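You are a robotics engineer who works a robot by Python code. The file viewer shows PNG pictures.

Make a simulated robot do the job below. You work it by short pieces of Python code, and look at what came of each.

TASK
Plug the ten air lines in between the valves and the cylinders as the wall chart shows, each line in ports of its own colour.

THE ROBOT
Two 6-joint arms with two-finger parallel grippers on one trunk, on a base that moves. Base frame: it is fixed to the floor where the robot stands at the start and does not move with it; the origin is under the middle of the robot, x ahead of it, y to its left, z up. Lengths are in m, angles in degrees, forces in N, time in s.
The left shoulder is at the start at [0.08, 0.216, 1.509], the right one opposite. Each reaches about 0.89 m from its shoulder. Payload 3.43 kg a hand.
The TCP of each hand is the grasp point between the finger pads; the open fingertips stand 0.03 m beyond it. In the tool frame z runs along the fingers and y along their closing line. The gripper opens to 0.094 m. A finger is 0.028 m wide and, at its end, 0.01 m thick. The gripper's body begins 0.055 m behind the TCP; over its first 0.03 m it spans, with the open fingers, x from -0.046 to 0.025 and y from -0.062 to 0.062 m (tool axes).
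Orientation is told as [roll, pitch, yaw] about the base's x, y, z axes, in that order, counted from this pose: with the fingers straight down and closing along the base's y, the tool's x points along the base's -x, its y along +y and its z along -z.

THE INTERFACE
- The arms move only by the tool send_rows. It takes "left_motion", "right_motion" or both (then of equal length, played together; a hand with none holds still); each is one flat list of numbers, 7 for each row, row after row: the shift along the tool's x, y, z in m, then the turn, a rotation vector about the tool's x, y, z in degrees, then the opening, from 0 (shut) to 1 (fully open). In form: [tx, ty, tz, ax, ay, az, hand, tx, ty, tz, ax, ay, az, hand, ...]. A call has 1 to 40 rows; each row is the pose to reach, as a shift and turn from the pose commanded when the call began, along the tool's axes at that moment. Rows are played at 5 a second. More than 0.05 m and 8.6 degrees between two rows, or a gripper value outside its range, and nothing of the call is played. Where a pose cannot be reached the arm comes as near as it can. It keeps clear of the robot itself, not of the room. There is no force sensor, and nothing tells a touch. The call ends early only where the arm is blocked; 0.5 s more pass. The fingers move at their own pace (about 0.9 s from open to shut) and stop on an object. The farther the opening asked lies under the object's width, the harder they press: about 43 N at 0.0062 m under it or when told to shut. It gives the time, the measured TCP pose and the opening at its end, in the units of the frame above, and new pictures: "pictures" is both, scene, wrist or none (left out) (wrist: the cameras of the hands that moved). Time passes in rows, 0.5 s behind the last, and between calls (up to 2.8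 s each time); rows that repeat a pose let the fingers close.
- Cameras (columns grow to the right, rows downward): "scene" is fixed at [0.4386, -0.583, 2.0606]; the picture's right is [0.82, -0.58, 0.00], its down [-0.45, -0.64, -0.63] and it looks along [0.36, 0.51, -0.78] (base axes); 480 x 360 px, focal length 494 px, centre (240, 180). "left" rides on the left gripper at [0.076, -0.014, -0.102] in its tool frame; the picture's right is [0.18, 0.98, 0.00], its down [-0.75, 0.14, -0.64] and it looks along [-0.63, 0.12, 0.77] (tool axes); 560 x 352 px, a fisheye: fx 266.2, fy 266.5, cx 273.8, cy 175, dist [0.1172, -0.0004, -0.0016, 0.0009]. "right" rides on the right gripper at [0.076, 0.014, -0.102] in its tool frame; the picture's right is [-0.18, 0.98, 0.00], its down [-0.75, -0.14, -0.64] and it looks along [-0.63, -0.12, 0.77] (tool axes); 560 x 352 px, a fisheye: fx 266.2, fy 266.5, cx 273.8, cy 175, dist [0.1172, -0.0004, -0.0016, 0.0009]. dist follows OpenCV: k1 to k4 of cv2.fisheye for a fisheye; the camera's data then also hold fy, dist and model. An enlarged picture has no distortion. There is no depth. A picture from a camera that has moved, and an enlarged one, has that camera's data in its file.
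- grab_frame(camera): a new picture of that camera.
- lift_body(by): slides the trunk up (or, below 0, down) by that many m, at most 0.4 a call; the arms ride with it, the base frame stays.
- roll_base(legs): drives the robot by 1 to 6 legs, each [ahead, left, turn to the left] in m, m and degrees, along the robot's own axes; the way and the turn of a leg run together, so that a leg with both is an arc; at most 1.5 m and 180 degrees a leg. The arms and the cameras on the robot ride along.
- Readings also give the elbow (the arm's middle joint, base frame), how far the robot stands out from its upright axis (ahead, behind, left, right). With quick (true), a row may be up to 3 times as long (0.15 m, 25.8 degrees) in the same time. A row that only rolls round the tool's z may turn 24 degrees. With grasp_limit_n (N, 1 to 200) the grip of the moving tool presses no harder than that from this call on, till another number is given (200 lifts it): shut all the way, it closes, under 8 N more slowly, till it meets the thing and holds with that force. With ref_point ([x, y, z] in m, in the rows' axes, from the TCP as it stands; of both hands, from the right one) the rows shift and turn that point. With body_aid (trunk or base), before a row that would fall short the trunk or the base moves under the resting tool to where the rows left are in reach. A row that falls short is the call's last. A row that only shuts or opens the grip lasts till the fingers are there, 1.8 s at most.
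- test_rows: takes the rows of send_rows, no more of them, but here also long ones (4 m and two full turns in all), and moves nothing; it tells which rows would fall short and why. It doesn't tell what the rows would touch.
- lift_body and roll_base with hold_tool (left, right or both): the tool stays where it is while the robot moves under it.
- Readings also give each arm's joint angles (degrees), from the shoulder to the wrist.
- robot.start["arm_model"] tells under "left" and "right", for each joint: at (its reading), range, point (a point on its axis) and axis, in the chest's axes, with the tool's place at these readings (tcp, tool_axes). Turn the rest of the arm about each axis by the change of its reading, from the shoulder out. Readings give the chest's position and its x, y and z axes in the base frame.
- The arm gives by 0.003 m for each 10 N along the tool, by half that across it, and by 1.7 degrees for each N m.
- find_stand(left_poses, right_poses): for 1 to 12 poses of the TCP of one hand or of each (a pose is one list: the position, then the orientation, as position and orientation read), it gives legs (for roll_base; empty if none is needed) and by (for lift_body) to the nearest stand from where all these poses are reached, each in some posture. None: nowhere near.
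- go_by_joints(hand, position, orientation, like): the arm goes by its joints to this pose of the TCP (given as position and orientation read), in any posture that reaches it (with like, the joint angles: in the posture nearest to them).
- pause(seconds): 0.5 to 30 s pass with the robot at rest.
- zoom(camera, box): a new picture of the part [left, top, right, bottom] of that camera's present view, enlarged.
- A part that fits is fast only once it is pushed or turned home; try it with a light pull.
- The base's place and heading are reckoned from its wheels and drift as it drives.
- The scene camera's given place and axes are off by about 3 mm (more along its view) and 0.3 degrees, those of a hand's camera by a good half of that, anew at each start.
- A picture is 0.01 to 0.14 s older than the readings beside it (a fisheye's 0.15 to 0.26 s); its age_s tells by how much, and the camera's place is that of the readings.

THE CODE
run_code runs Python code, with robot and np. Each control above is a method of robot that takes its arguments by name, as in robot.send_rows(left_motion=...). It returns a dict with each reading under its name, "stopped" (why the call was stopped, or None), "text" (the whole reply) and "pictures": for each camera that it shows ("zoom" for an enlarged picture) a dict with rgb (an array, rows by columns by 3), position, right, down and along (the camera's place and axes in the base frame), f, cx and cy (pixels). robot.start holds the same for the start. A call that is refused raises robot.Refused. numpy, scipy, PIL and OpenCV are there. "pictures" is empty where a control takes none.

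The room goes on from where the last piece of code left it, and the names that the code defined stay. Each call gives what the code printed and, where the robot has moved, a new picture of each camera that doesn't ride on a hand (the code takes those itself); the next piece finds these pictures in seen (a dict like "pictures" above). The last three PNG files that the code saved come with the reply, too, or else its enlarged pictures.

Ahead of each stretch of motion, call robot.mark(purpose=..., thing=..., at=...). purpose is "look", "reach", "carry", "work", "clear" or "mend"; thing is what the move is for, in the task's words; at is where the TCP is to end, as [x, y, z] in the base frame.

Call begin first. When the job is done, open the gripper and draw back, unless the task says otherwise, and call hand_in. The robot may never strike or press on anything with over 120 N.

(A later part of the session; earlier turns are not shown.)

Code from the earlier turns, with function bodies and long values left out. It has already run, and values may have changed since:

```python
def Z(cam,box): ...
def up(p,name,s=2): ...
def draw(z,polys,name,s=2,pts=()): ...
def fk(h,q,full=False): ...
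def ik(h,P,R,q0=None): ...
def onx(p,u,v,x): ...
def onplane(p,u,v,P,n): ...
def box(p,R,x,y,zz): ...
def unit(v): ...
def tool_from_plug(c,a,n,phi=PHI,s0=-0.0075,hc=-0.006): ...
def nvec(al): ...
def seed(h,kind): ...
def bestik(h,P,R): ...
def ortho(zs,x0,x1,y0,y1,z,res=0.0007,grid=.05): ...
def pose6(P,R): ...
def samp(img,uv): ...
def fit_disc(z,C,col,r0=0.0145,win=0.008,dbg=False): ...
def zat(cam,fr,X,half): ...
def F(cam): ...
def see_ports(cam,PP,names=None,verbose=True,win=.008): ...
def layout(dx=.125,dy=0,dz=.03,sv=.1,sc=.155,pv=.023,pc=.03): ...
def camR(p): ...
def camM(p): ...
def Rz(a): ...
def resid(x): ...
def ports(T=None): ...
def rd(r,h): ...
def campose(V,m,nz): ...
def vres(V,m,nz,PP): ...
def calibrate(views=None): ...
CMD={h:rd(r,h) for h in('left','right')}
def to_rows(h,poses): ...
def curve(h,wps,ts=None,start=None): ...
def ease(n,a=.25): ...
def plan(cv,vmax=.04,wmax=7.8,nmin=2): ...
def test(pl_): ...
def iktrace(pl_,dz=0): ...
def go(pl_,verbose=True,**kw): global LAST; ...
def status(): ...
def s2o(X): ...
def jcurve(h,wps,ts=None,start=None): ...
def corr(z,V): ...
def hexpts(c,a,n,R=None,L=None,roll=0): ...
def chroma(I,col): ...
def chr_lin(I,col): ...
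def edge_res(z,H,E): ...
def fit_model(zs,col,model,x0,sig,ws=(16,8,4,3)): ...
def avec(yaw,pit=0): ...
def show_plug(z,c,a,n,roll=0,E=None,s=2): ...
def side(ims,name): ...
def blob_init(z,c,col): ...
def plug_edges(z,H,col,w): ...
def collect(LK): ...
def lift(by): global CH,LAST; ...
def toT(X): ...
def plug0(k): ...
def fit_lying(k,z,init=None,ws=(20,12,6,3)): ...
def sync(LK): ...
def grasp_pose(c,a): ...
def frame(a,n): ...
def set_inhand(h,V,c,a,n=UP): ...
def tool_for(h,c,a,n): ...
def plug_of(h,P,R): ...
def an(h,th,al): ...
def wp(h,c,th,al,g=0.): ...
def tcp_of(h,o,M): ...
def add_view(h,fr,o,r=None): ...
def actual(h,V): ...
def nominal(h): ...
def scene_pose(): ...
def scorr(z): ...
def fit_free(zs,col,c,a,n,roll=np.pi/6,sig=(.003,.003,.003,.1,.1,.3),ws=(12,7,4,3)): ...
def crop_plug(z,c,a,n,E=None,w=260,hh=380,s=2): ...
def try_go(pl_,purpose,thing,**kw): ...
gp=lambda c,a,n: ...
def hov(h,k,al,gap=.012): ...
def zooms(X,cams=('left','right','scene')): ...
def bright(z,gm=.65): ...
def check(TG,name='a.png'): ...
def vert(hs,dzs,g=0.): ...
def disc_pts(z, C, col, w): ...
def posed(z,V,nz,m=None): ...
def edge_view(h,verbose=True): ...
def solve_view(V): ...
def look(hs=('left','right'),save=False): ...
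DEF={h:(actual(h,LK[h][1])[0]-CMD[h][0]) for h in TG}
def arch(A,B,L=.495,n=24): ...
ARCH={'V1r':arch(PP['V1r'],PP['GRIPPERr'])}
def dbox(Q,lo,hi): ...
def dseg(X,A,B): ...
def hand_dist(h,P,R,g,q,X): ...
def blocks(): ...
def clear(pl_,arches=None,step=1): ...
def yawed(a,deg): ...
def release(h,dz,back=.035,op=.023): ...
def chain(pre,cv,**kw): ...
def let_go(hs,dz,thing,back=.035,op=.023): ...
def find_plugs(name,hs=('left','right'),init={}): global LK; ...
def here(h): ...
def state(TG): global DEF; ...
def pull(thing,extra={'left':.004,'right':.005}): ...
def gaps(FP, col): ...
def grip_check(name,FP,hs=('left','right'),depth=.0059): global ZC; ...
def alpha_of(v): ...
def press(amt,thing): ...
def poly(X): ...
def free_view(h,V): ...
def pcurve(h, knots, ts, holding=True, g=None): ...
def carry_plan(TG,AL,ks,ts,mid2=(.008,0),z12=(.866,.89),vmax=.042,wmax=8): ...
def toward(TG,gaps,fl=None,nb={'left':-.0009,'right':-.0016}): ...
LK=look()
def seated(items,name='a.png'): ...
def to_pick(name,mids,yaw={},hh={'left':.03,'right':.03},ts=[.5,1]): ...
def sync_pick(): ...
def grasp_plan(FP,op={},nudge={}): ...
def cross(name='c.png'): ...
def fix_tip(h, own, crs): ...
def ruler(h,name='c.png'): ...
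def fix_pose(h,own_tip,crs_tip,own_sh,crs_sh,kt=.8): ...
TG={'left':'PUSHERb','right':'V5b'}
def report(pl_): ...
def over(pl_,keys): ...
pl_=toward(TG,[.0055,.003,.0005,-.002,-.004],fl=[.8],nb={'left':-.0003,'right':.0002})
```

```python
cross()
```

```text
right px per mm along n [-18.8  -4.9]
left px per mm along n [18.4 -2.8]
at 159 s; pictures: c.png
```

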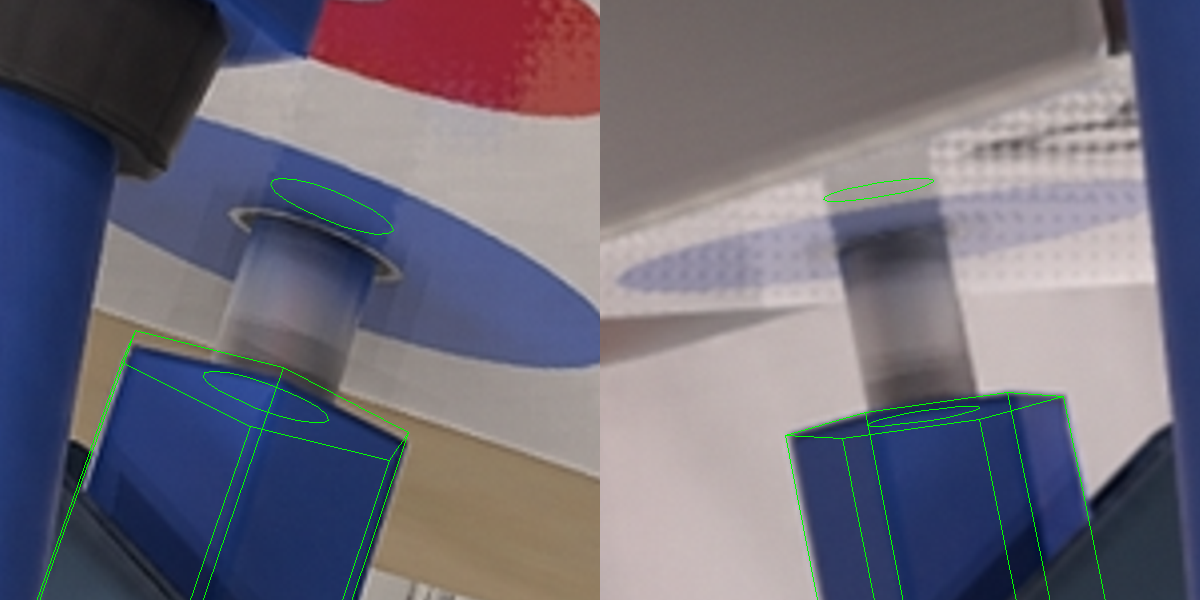

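```python
press({'left':.020,'right':.019},'blue air line into V5 and PUSHER')
```

```text
left [1.094  0.0496 0.9396] err mm [-0.5  1.1 10. ] deg [-0.69 -1.17  0.15] open 0.0134 [-12.3, 30.8, 0.0, 43.2, 35.8, -47.2, -58.9]
right [ 0.9731 -0.1792  0.9094] err mm [-0.8 -0.5  8. ] deg [ 0.03 -1.21 -0.23] open 0.0135 [11.1, -0.5, 0.0, 82.2, 29.1, -50.2, -49.0]
chest [0.4322, 0.0508, 1.5071] t 159.8
at 160 s; pictures: scene
```

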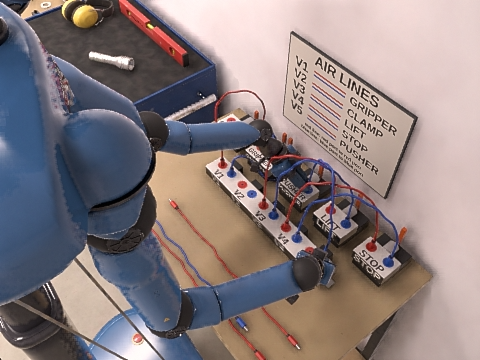

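```python
state(TG);cross()
```

```text
left {'PUSHERr': 72, 'V4r': 31, 'LIFTr': 60, 'V4b': 29, 'V5r': 33, 'STOPr': 29, 'V5b': 30} res px 0.31 nz [-1.   0.3  0.2] sd [0.06 0.04 0.03]
right {'V2r': 72, 'V2b': 49, 'V3r': 33, 'V3b': 15, 'V4r': 61, 'V4b': 60, 'V5r': 72, 'V5b': 12} res px 0.2 nz [ 0.7 -0.1 -0.1] sd [0.15 0.1  0.08]
left PUSHERb tip-port mm [  0.41   0.02 -13.64]  n -0.23 b 0.34 tilt [ 0.9 -0.6]
right V5b tip-port mm [  0.58   0.67 -14.57]  n -0.81 b 0.36 tilt [1.1 0.1]
give mm {'left': array([-0.4,  0.6,  9.9]), 'right': array([-0.1,  0.4,  8. ])}
right px per mm along n [-18.7  -5. ]
left px per mm along n [18.4 -3. ]
at 160 s; pictures: a.png, c.png
```

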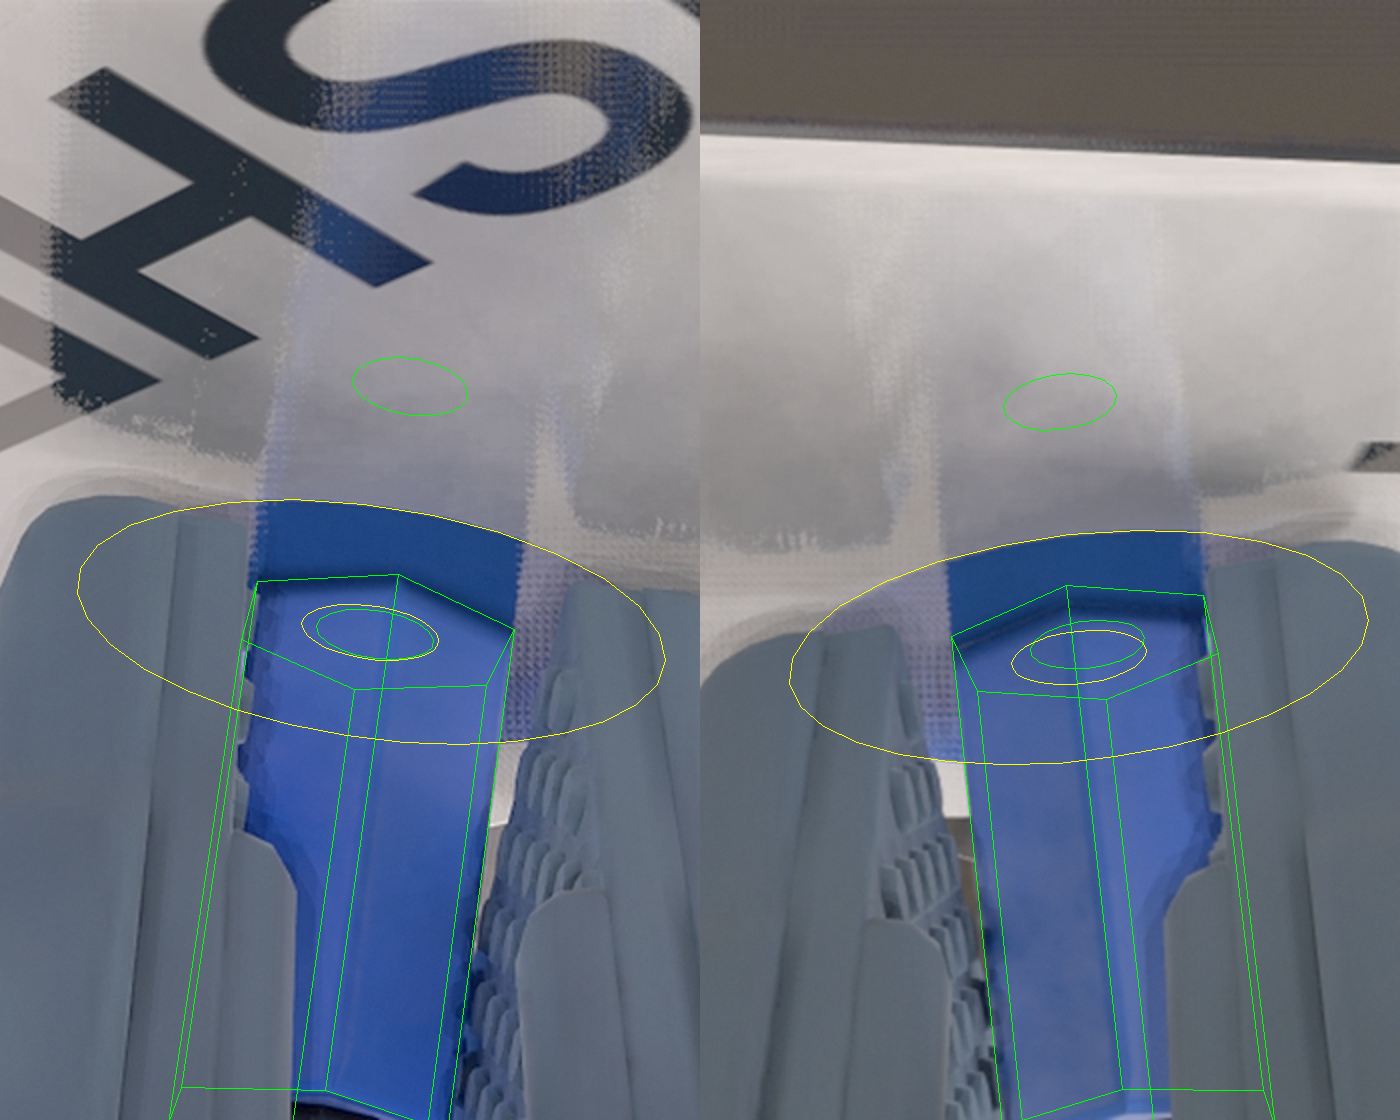

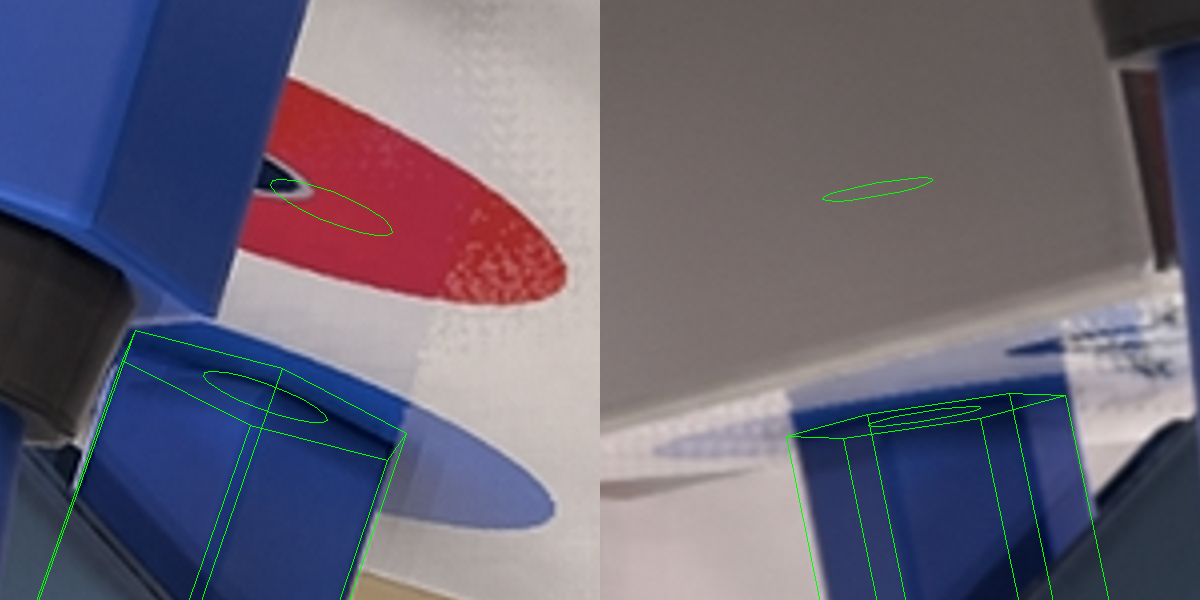

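```python
pull('blue air line in V5 and PUSHER',extra={'left':.005,'right':.0045})
```

```text
left [1.0939 0.0492 0.9395] err mm [-0.6  0.7 -5.1] deg [0.27 0.05 0.23] open 0.0134 [-12.5, 29.6, 0.0, 46.7, 33.3, -49.6, -56.0]
right [ 0.974  -0.1784  0.9099] err mm [ 0.1  0.3 -4. ] deg [-0.1   0.29 -0.18] open 0.0135 [10.8, -0.8, 0.0, 84.1, 27.3, -52.5, -47.0]
chest [0.4396, 0.0491, 1.506] t 160.6
at 161 s; pictures: scene
```

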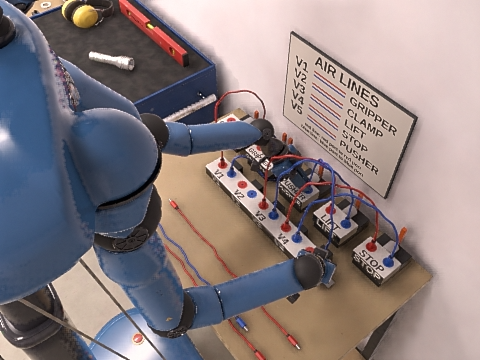

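```python
state(TG)
```

```text
left {'PUSHERr': 72, 'V4r': 32, 'LIFTr': 60, 'V4b': 29, 'V5r': 34, 'STOPr': 28, 'V5b': 29} res px 0.3 nz [-0.5  0.5 -0.5] sd [0.06 0.03 0.03]
right {'V2r': 72, 'V2b': 48, 'V3r': 31, 'V3b': 17, 'V4r': 61, 'V4b': 60, 'V5r': 72, 'STOPr': 16, 'V5b': 12} res px 0.23 nz [ 0.1  0.4 -1.4] sd [0.15 0.1  0.08]
left PUSHERb tip-port mm [  0.46  -0.   -13.77]  n -0.28 b 0.37 tilt [ 0.2 -0.1]
right V5b tip-port mm [  0.39   0.61 -14.47]  n -0.61 b 0.39 tilt [0.  0.1]
give mm {'left': array([ 0.2,  0.1, -4.8]), 'right': array([ 0.5,  0.4, -4. ])}
at 161 s; pictures: a.png
```

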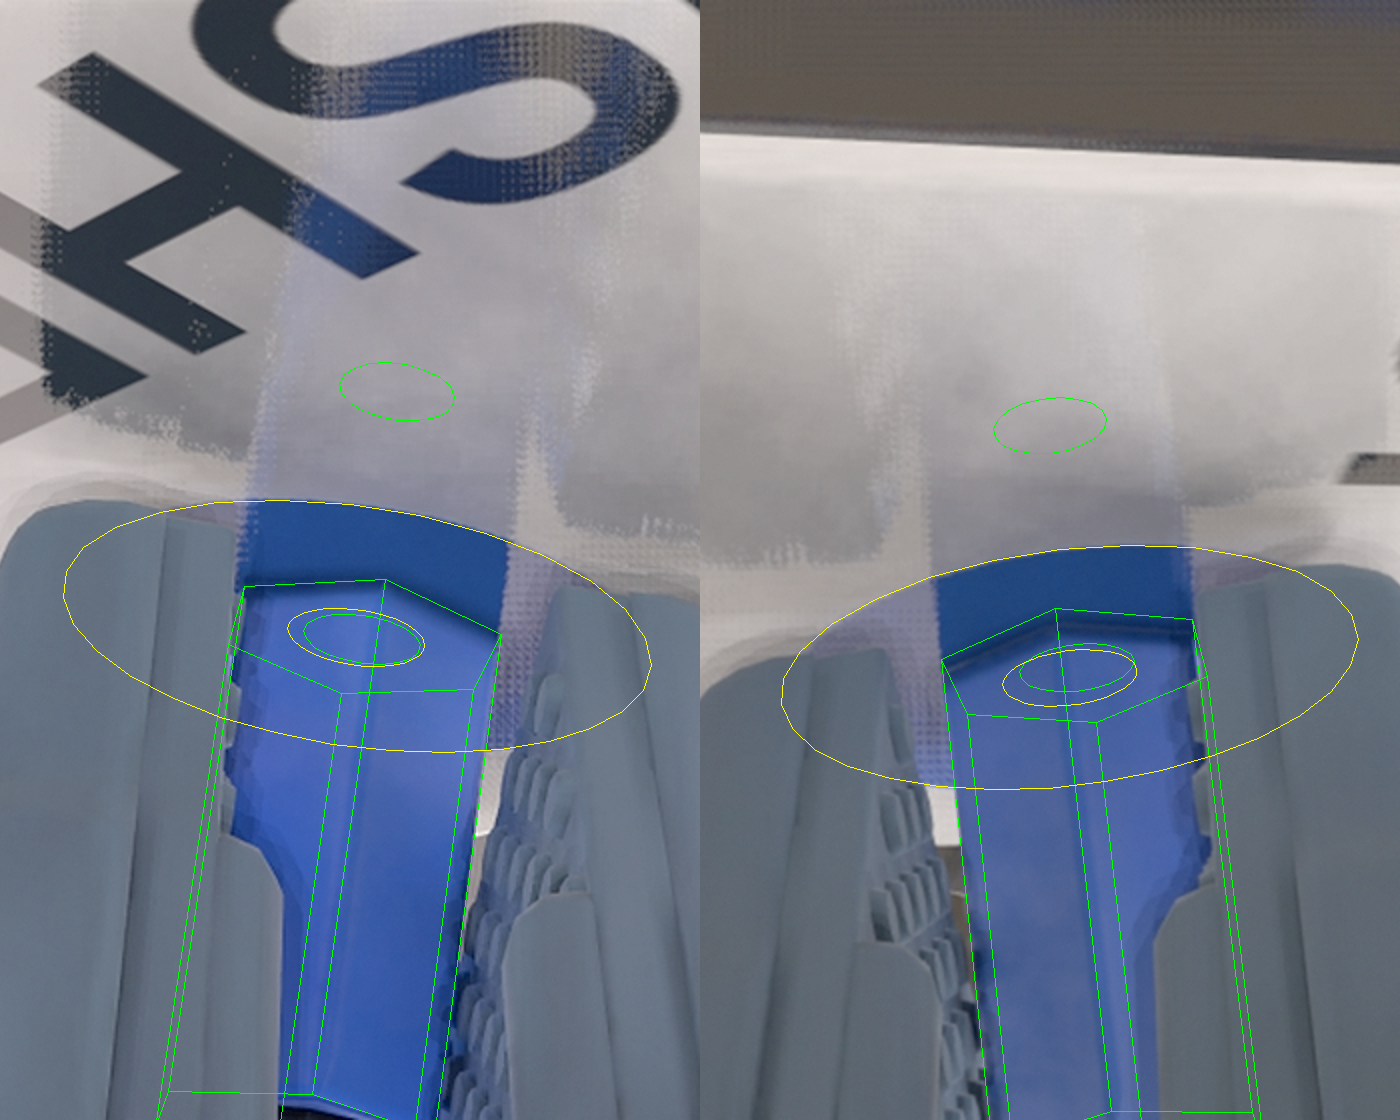

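```python
let_go(TG,{h:DEF[h][2] for h in TG},'blue air line in V5 and PUSHER')
PP=ports();ARCH['V5b']=arch(PP['V5b'],PP['PUSHERb'],L=.52)
```

```text
at 163 s; pictures: scene
```

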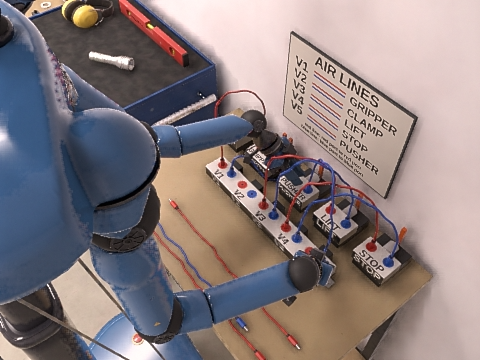

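```python
LK.update(look());seated([('left','PUSHERb'),('right','V5b')])
z=scorr(Z('scene',[130,170,330,360]))
pts=[]
for nm in('r2','b0','r0'):
    for h in('left','right'):
        c,a=plug0((nm,h))[:2];print(nm,h,np.round(c,4),np.round(a,3));pts.append([c-a*.013,c+a*.027])
draw(z,pts,'b.png',s=2)
z=scorr(Z('scene',[200,80,420,300]));draw(z,[ARCH['V5b']],'c.png',s=2);
```

```text
left {'GRIPPERb': 30, 'PUSHERr': 72, 'PUSHERb': 60, 'V4r': 28, 'LIFTr': 55, 'V4b': 26, 'LIFTb': 14, 'V5r': 29, 'STOPr': 52, 'V5b': 31} res px 0.3 nz [-1.2  0.7  0. ] sd [0.05 0.02 0.03]
right {'V2b': 27, 'V3r': 46, 'V3b': 31, 'V4r': 61, 'LIFTr': 13, 'V4b': 60, 'LIFTb': 18, 'V5r': 72, 'STOPr': 43, 'V5b': 61, 'STOPb': 12} res px 0.23 nz [-1.3 -0.   1.6] sd [0.06 0.04 0.06]
left PUSHERb shoulder gap mm 0.17 res 0.06 67
right V5b shoulder gap mm -0.16 res 0.12 68
r2 left [0.7745 0.2521 0.8472] [-0.056  0.998  0.   ]
r2 right [ 0.8026 -0.2859  0.8472] [ 0.056 -0.998  0.   ]
b0 left [0.6911 0.3642 0.8472] [-0.047  0.999  0.   ]
b0 right [ 0.7247 -0.1739  0.8472] [ 0.047 -0.999  0.   ]
r0 left [0.672  0.2652 0.8472] [-0.056  0.998  0.   ]
r0 right [ 0.7126 -0.2709  0.8472] [ 0.056 -0.998  0.   ]
at 163 s; pictures: a.png, b.png, c.png
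```

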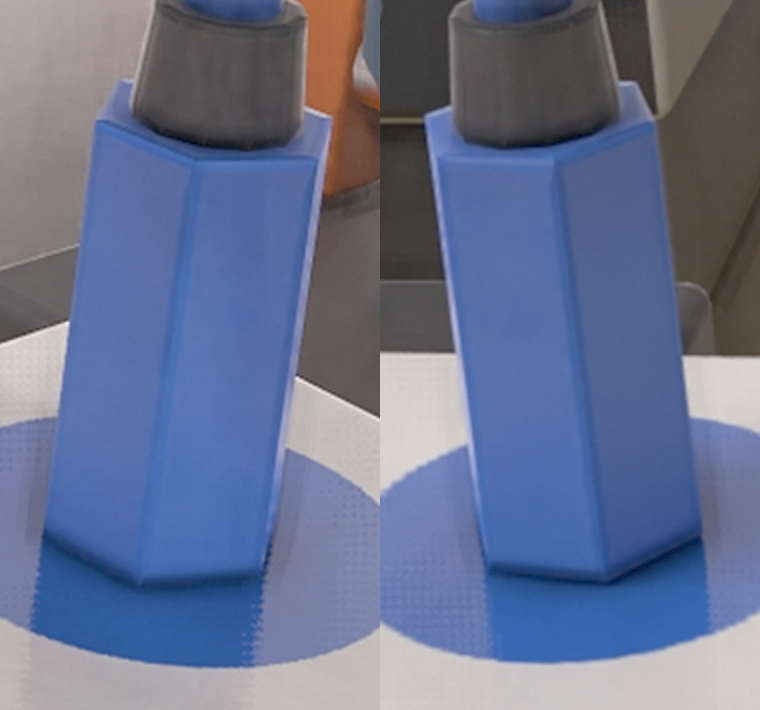

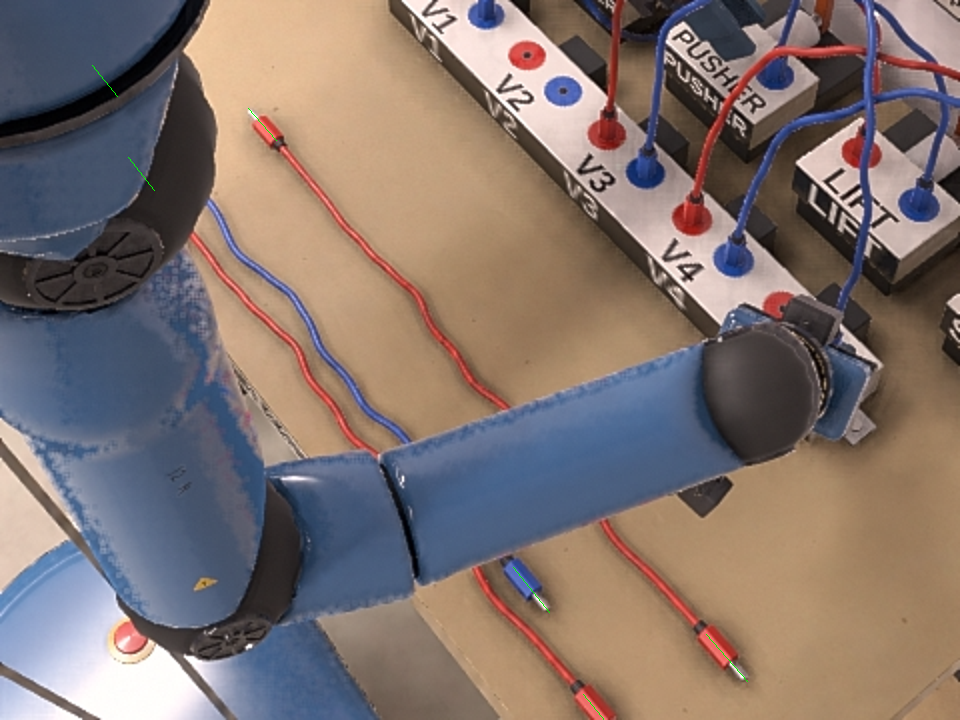

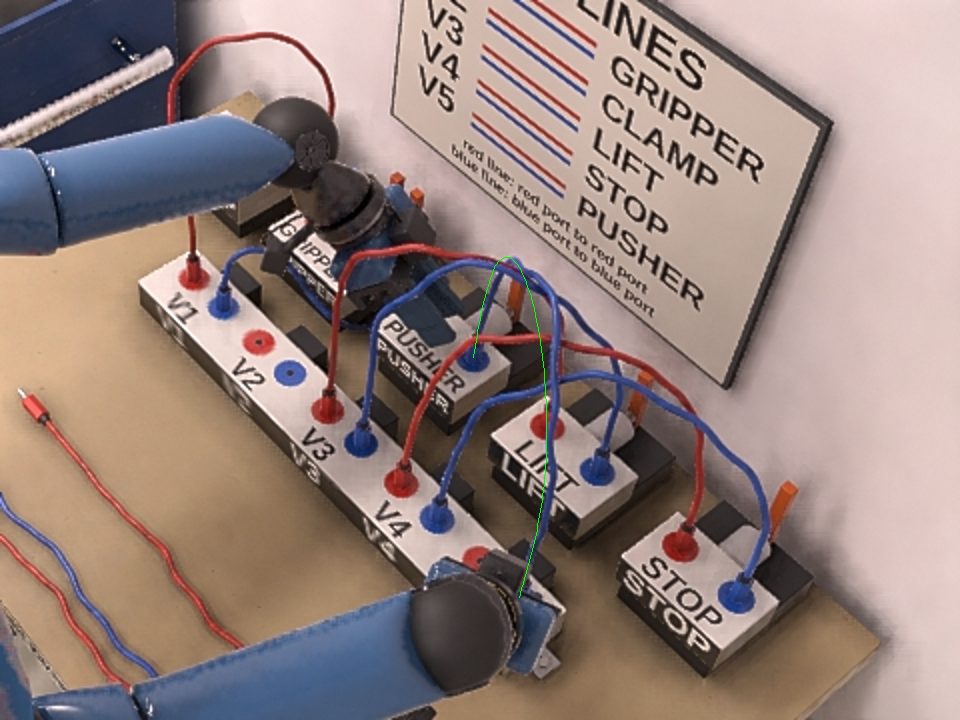

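```python
pl_=to_pick('r2',{'left':[((1.0,.145,.985),88,47),((.865,.205,.955),55,62)],'right':[((.94,-.195,.93),76,-38),((.86,-.25,.915),42,-65)]},ts=[.3,.6,1])
print(len(pl_['left']));clear(pl_)
print([round(float(np.linalg.norm((a[0]-.205*a[1][:,2])-(b[0]-.205*b[1][:,2]))),2) for a,b in zip(pl_['left'],pl_['right'])])
test(pl_)
```

```text
27
left limit [57, 57, 56, 54, 52, 50, 48, 46, 44, 42, 38, 32, 25, 20, 15, 12, 10, 8, 7, 6, 6, 6, 6, 7, 7, 7, 7] 
  lines  20fi 24fi 26bo 25bo 24bo 24bo . . 23bo 23bo 26bo . . . . . . . . . . . . . . . .  
  blocks 29fi . . . . . . . . . . . . . . . . . . . . . . . . . . 
right limit [55, 55, 54, 54, 52, 48, 44, 40, 35, 31, 27, 23, 19, 17, 16, 16, 17, 18, 20, 22, 23, 25, 26, 27, 27, 27, 27] 
  lines  18fi 18fi 18fi 19fi 22fi 25fi . . . . . . . . . . . . . . . . . . . . .  
  blocks 28fi 29fi . . . . . . . . . . . . . . . . . . . . . . . . . 
[0.45, 0.45, 0.45, 0.46, 0.47, 0.48, 0.49, 0.5, 0.51, 0.52, 0.53, 0.52, 0.51, 0.49, 0.47, 0.44, 0.41, 0.38, 0.34, 0.31, 0.27, 0.24, 0.22, 0.2, 0.19, 0.19, 0.18]
every row is in reach
at 163 s; pictures: scene
```

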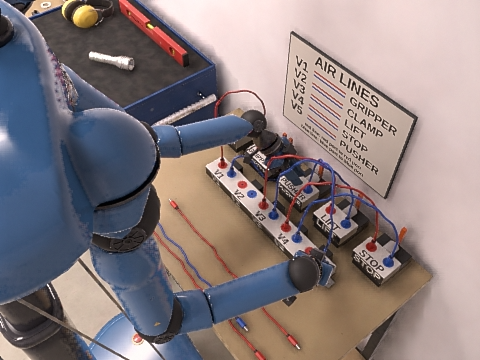

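```python
try_go(pl_,'reach','red air line for V5 to PUSHER')
```

```text
left [0.7747 0.2321 0.8999] err mm [-0.9 -0.1 -0. ] deg [-0.    0.06  0.28] open 0.0235 [-35.3, -1.3, 0.0, 77.4, -39.0, -108.2, -52.9]
right [ 0.8017 -0.2648  0.8992] err mm [ 0.2  1.2 -0.7] deg [0.2  0.08 0.22] open 0.0237 [-11.9, -8.7, 0.0, 84.8, -49.2, -87.5, -74.0]
chest [0.4369, 0.0494, 1.5067] t 168.5
at 168 s; pictures: scene
```

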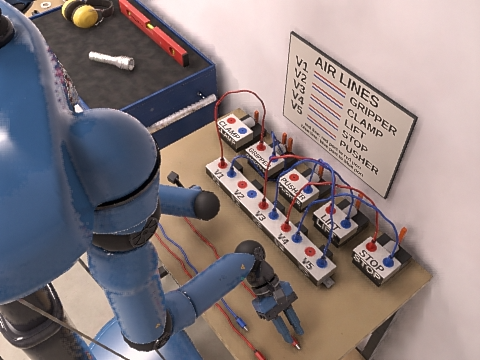

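```python
FP=find_plugs('r2')
```

```text
left {'V1r': 61, 'V1b': 60, 'V2r': 72} res px 0.27 nz [0.6 0.3 0.3] sd [0.12 0.34 0.36]
right {} res px None nz [0. 0. 0.] sd None
left actual-cmd [ 1.3 -1.3  1.8]
('r2', 'left') [0.7738 0.2494 0.8472] moved [-0.7 -2.7] yaw 93.3 roll 30.0 res 0.06 71
right actual-cmd [ 0.1  0.2 -0.5]
('r2', 'right') [ 0.8031 -0.2837  0.8472] moved [0.5 2.2] yaw -87.1 roll 30.0 res 0.09 113
at 168 s; pictures: a.png, b.png
```

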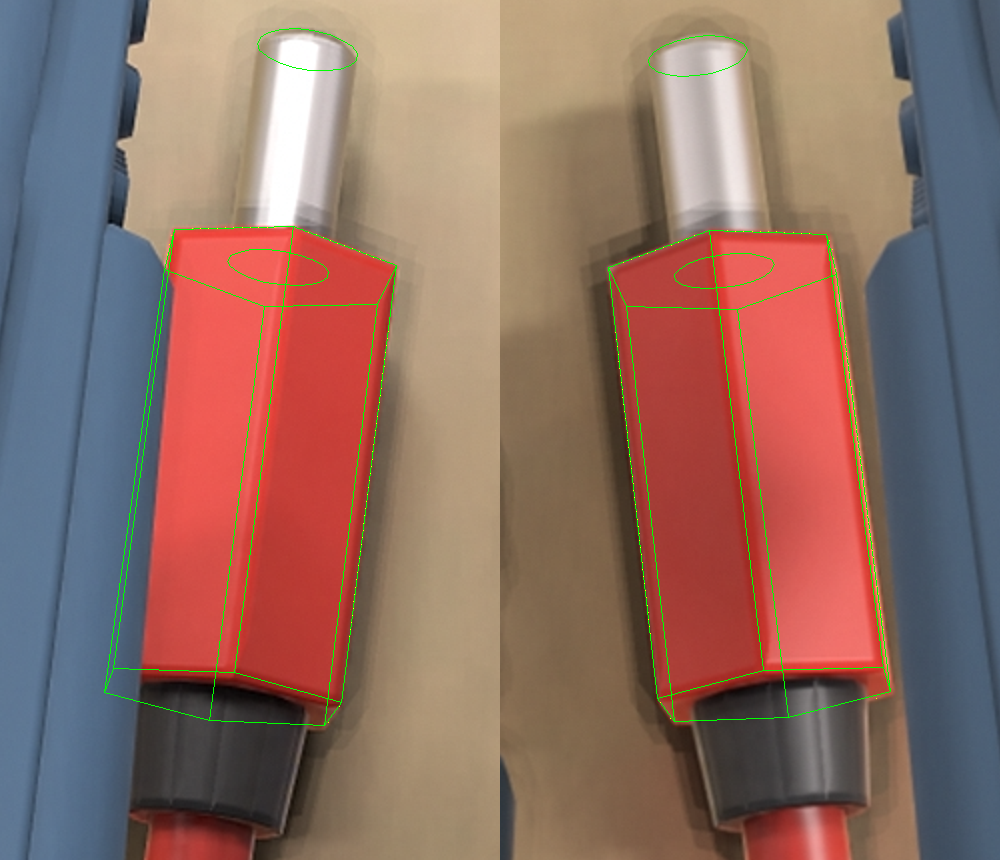

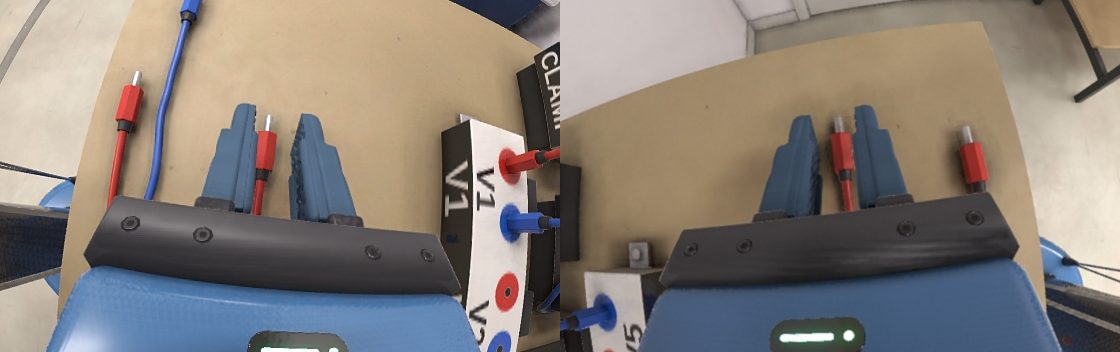

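```python
sync_pick(); pl_=grasp_plan(FP)
try_go(pl_,'reach','red air line for V5 to PUSHER')
```

```text
left [0.7712 0.2301 0.8697] err mm [-3.8  0.5 -0.2] deg [ 0.2  -0.05 -0.17] open 0.0137 [-36.0, 0.6, 0.0, 69.3, -37.9, -103.6, -48.5]
right [ 0.8013 -0.2617  0.8689] err mm [-0.8  2.1 -1. ] deg [-0.2  -0.01 -0.11] open 0.0134 [-12.4, -6.1, 0.0, 76.6, -49.4, -84.7, -68.9]
chest [0.4355, 0.0497, 1.5065] t 171.5
at 171 s; pictures: scene
```

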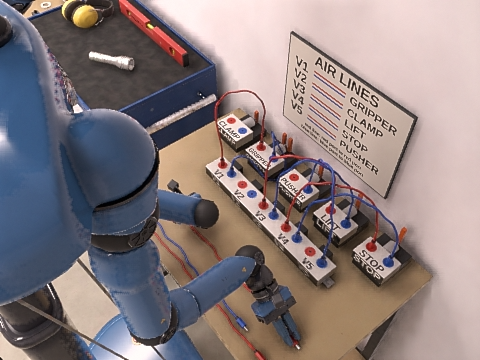

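```python
grip_check('r2',FP)
TG={'left':'PUSHERr','right':'V5r'};AL={'left':40,'right':-12}
ks={'left':[((.85,.22,.965),70,70),((.945,.165,1.05),88,42),((1.055,.125,1.035),90,38)],
    'right':[((.865,-.19,.965),70,-65),((.925,-.135,1.04),88,-32),((.97,-.122,.99),90,-15)]}
pl_=carry_plan(TG,AL,ks,ts=[.11,.28,.48,.68,.85,1],vmax=.038);print(len(pl_['left']));report(pl_);clear(pl_);over(pl_,('V3r','V3b','V4r','V4b','V5b'))
```

```text
left {'V1r': 61, 'V1b': 60, 'V2r': 72} res px 0.34 nz [-0.4 -0.6  0.9] sd [0.12 0.35 0.28]
right {} res px None nz [0. 0. 0.] sd None
left actual-cmd [-2.4 -0.3  2.1] z 0.8720 reading z 0.8697
('r2', 'left') [0.7708 0.2485 0.8486] moved [-0.6 -0.6] yaw 94.1 roll 31.0 res 0.09 67
left in hand [-5.6 -0.6 29.8] axis [ 0.639  -0.0168  0.769 ]
   s0 -6.0 depth 5.9
right actual-cmd [ 0.1  0.1 -0.1] z 0.8698 reading z 0.8689
('r2', 'right') [ 0.8031 -0.2845  0.8463] moved [-0.  -0.9] yaw -87.5 roll 28.0 res 0.17 78
right in hand [-4.7  0.1 30.9] axis [0.6409 0.0043 0.7676]
   s0 -7.5 depth 5.9
35
0 [0.773 0.249 0.847] [ 0.803 -0.284  0.847] sep 0.534 tilt [1, 0] wrists 0.18
2 [0.773 0.248 0.85 ] [ 0.803 -0.284  0.85 ] sep 0.533 tilt [3, 3] wrists 0.20
4 [0.773 0.247 0.857] [ 0.803 -0.283  0.857] sep 0.531 tilt [9, 9] wrists 0.23
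6 [0.774 0.244 0.865] [ 0.803 -0.28   0.865] sep 0.525 tilt [17, 17] wrists 0.28
8 [0.775 0.237 0.875] [ 0.804 -0.275  0.875] sep 0.513 tilt [29, 29] wrists 0.35
10 [0.78  0.228 0.885] [ 0.808 -0.266  0.885] sep 0.494 tilt [41, 41] wrists 0.43
12 [0.792 0.224 0.903] [ 0.817 -0.249  0.903] sep 0.474 tilt [52, 52] wrists 0.50
14 [0.819 0.223 0.933] [ 0.84  -0.219  0.934] sep 0.442 tilt [61, 61] wrists 0.54
16 [0.85  0.22  0.965] [ 0.865 -0.19   0.965] sep 0.410 tilt [70, 70] wrists 0.57
18 [0.883 0.205 1.005] [ 0.888 -0.165  1.001] sep 0.370 tilt [79, 79] wrists 0.56
20 [0.92  0.179 1.042] [ 0.911 -0.143  1.033] sep 0.323 tilt [86, 86] wrists 0.51
22 [0.963 0.158 1.049] [ 0.933 -0.132  1.038] sep 0.291 tilt [89, 89] wrists 0.46
24 [1.017 0.14  1.044] [ 0.955 -0.124  1.015] sep 0.273 tilt [90, 90] wrists 0.42
26 [1.06  0.122 1.033] [ 0.972 -0.122  0.986] sep 0.264 tilt [90, 90] wrists 0.40
28 [1.084 0.108 1.004] [ 0.982 -0.122  0.957] sep 0.256 tilt [90, 90] wrists 0.38
30 [1.097 0.097 0.971] [ 0.988 -0.123  0.933] sep 0.249 tilt [90, 90] wrists 0.38
32 [1.104 0.091 0.949] [ 0.991 -0.123  0.917] sep 0.244 tilt [90, 90] wrists 0.37
34 [1.105 0.089 0.941] [ 0.992 -0.124  0.911] sep 0.243 tilt [90, 90] wrists 0.37
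left limit [12, 12, 12, 13, 13, 14, 15, 17, 18, 20, 21, 22, 21, 20, 18, 18, 18, 19, 22, 26, 28, 29, 32, 36, 40, 43, 45, 48, 51, 55, 58, 61, 63, 64, 64] 
  lines  . . . . . . . . . . . . . . . . . . . . . . . . . . . . . . . . . 29bo 28bo  
  blocks . . . . . . . . . . . . . . . . . . . . . . . . . . . . . . . . 29fi 24fi 22fi 
right limit [31, 31, 31, 32, 32, 32, 32, 31, 30, 28, 26, 23, 19, 16, 14, 13, 13, 15, 18, 22, 26, 27, 28, 30, 32, 36, 39, 42, 46, 48, 51, 53, 55, 56, 56] 
  lines  . . . . . . . . . . . . . . . . . . . . . . . . . . . . 30fi 29fi 28fi 27fi 27fi 26fi 26fi  
  blocks . . . . . . . . . . . . . . . . . . . . . . . . . . . . . . . . 29fi 25fi 23fi 
20 ['V3r -', 'V3b -', 'V4r -', 'V4b -', 'V5b -']
22 ['V3r -', 'V3b -', 'V4r -', 'V4b -', 'V5b -']
24 ['V3r 131', 'V3b 173', 'V4r -', 'V4b -', 'V5b -']
26 ['V3r 89', 'V3b 108', 'V4r 146', 'V4b 202', 'V5b -']
28 ['V3r 60', 'V3b 67', 'V4r 89', 'V4b 110', 'V5b -']
30 ['V3r 32', 'V3b 37', 'V4r 46', 'V4b 58', 'V5b -']
32 ['V3r 16', 'V3b 17', 'V4r 24', 'V4b 33', 'V5b -']
34 ['V3r 10', 'V3b 10', 'V4r 18', 'V4b 27', 'V5b -']
at 171 s; pictures: a.png, b.png
```

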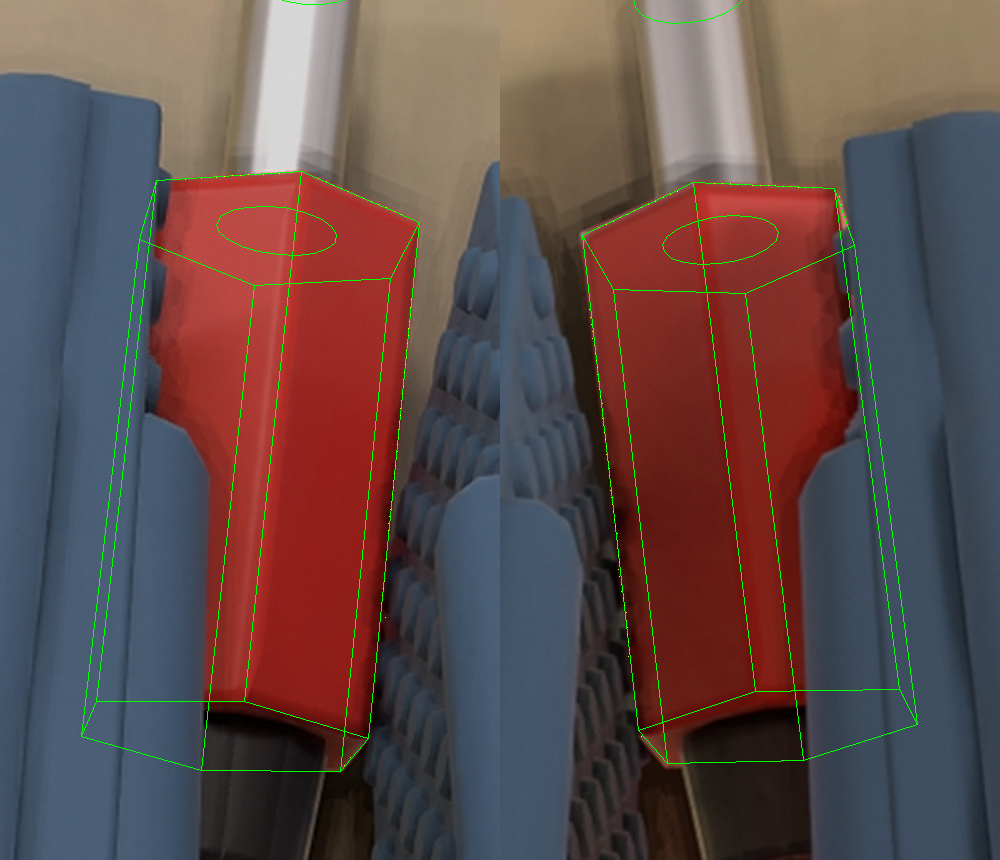

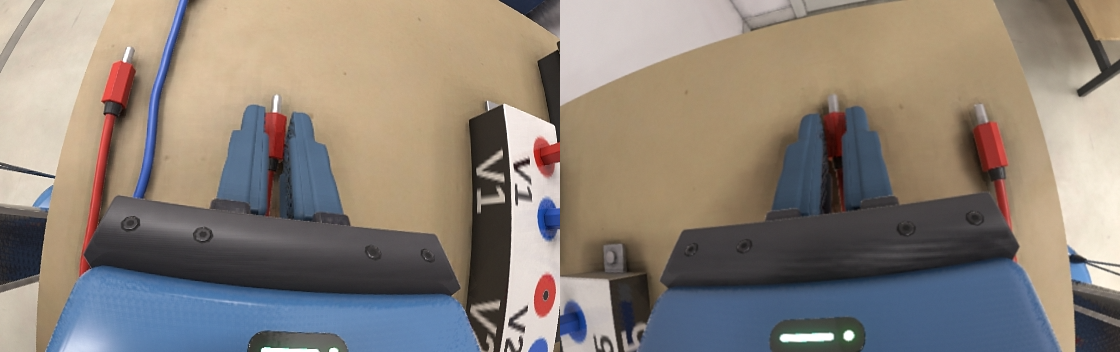

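```python
AL={'left':42,'right':-12}
pl_=carry_plan(TG,AL,ks,ts=[.11,.28,.48,.68,.85,1],vmax=.038)
try_go(pl_,'carry','red air line from V5 to PUSHER')
```

```text
left [1.0841 0.1035 0.9606] err mm [-3.3 -0.3 -0.1] deg [ 0.03 -0.26 -0.44] open 0.0136 [-9.8, 19.7, 0.0, 66.1, 22.8, -51.6, -38.8]
right [ 0.9688 -0.1295  0.9319] err mm [-0.4  0.2 -0.2] deg [-0.    0.06  0.23] open 0.0134 [-0.7, -4.3, 0.0, 91.4, 12.1, -48.8, -19.5]
chest [0.4379, 0.0499, 1.5059] t 179.6
at 180 s; pictures: scene
```

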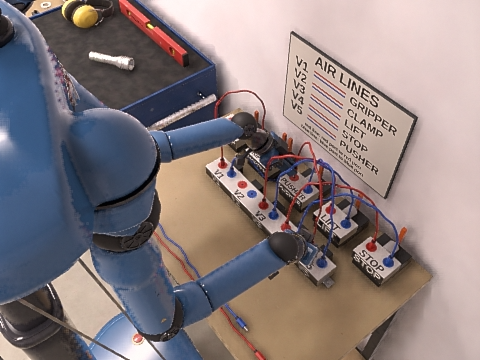

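```python
state(TG);cross();up(Z('scene',[240,110,400,300]),'b.png',1)
```

```text
left {'GRIPPERb': 59, 'PUSHERr': 68, 'PUSHERb': 61, 'V4r': 44, 'LIFTr': 59, 'V4b': 40, 'LIFTb': 12, 'V5r': 37} res px 0.38 nz [ 0.3 -0.1 -0.3] sd [0.04 0.03 0.03]
right {'V2r': 39, 'V2b': 40, 'V3r': 46, 'V3b': 27, 'PUSHERb': 21, 'V4r': 59, 'LIFTr': 16, 'V4b': 60, 'V5r': 67, 'STOPr': 52, 'V5b': 58} res px 0.29 nz [ 1.6 -1.8 -1.3] sd [0.04 0.03 0.03]
left PUSHERr tip-port mm [-1.42 -1.32  8.22]  n 0.27 b -1.92 tilt [0.3 0. ]
right V5r tip-port mm [ 1.1  -0.05  7.04]  n -1.05 b -0.34 tilt [-0.1 -0.1]
give mm {'left': array([-2.4, -0.6,  0.1]), 'right': array([ 0.3, -0.3, -0.9])}
right px per mm along n [-26.4  -9.2]
left px per mm along n [19.1 -4.1]
at 180 s; pictures: a.png, c.png, b.png
```

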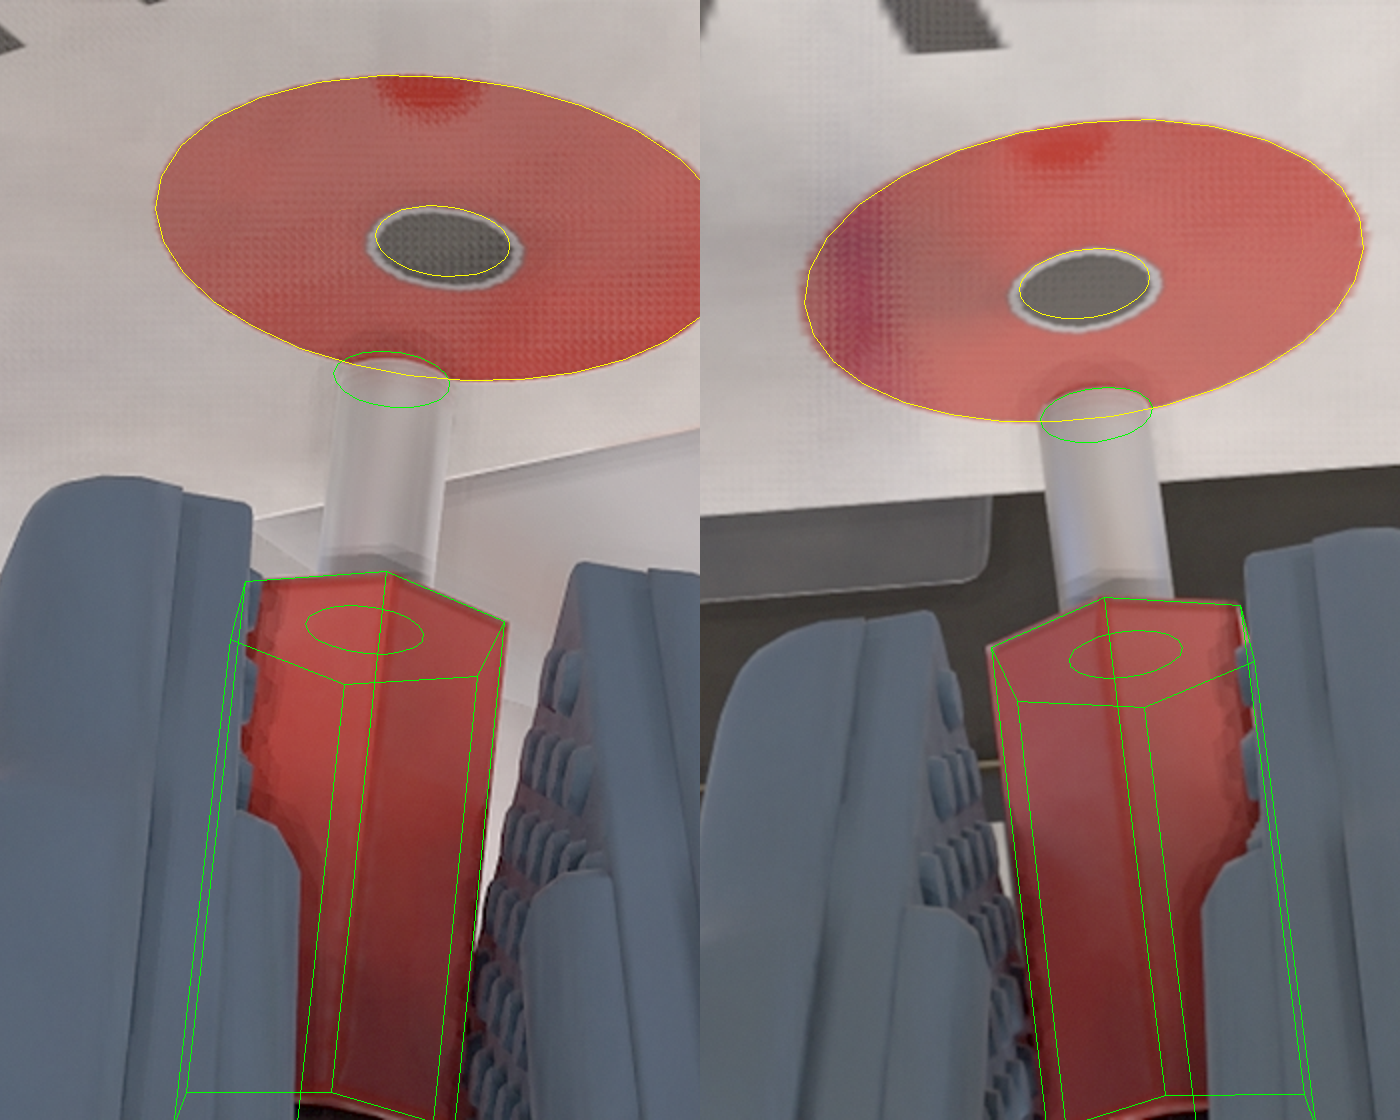

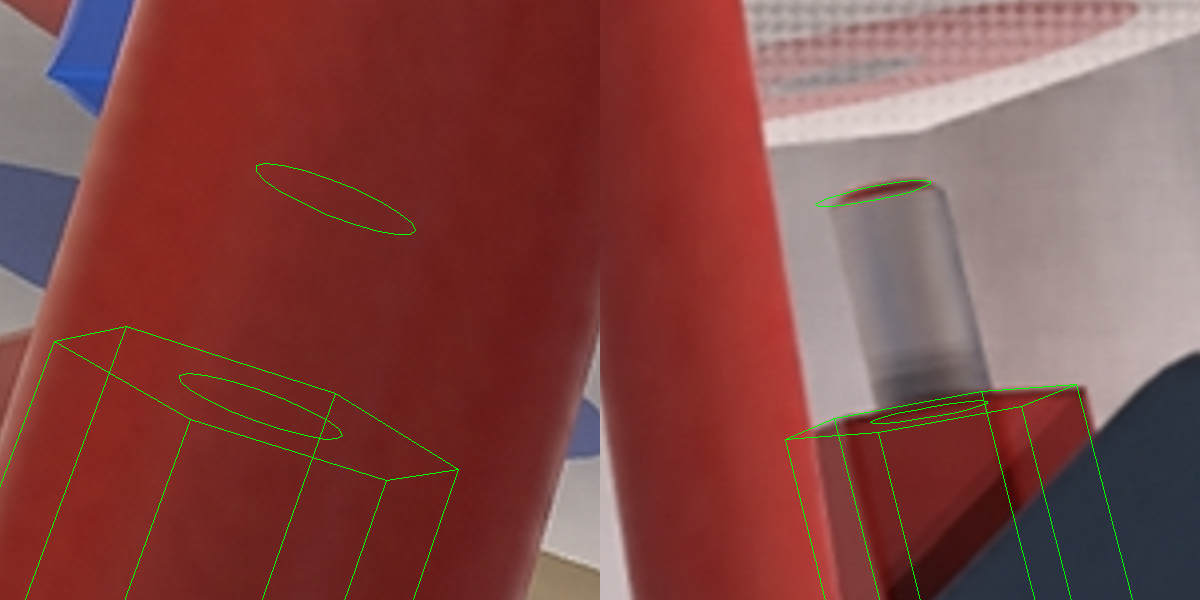

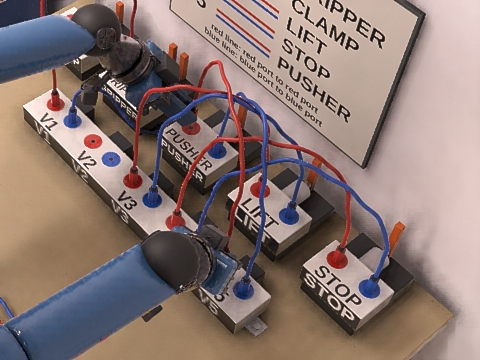

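```python
pl_=toward(TG,[.005,.0028,.0005,-.002,-.004],fl=[.85],nb={'left':-.0008,'right':-.0019})
for h in pl_: print(h,((pl_[h][-1][0]-CMD[h][0])*1e3).round(2))
try_go(pl_,'work','red air line into V5 and PUSHER')
```

```text
left [  2.32   0.81 -12.11]
right [  0.62   0.5  -11.1 ]
left [1.0868 0.1044 0.9483] err mm [-0.6  0.3 -0.4] deg [0.29 0.04 0.08] open 0.0136 [-9.7, 20.7, 0.0, 62.6, 23.3, -49.7, -39.9]
right [ 0.9693 -0.1281  0.9214] err mm [-0.8  1.4  1.3] deg [-0.    0.06  0.03] open 0.0134 [-0.7, -3.9, 0.0, 89.1, 12.4, -47.0, -20.0]
chest [0.4375, 0.0499, 1.5059] t 181.0
at 181 s; pictures: scene
```

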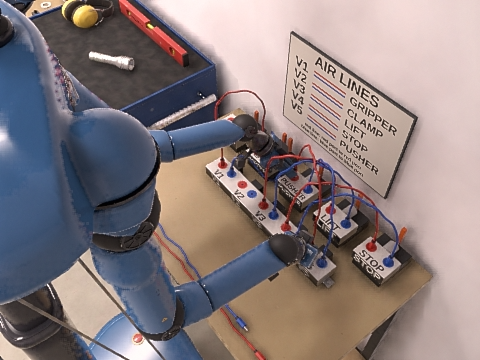

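```python
state(TG);cross()
```

```text
left {'GRIPPERb': 59, 'PUSHERr': 63, 'PUSHERb': 61, 'V4r': 43, 'LIFTr': 59, 'V4b': 40, 'LIFTb': 12, 'V5r': 33, 'STOPr': 34} res px 0.34 nz [-1.5  0.5  0.7] sd [0.04 0.02 0.02]
right {'V2r': 33, 'V2b': 22, 'V3r': 38, 'V3b': 21, 'PUSHERb': 18, 'V4r': 59, 'V4b': 60, 'V5r': 67, 'STOPr': 48, 'V5b': 56} res px 0.28 nz [0.8 0.4 1.9] sd [0.04 0.03 0.03]
left PUSHERr tip-port mm [ 0.15 -0.31 -2.13]  n -0.31 b -0.14 tilt [-0.1  0.3]
right V5r tip-port mm [ 1.93  0.96 -0.71]  n -2.11 b 0.41 tilt [-0.1 -0.1]
give mm {'left': array([-0.4, -0.1,  2. ]), 'right': array([0.2, 0.5, 3.3])}
right px per mm along n [-26.8  -9.2]
left px per mm along n [18.9 -4. ]
at 181 s; pictures: a.png, c.png
```

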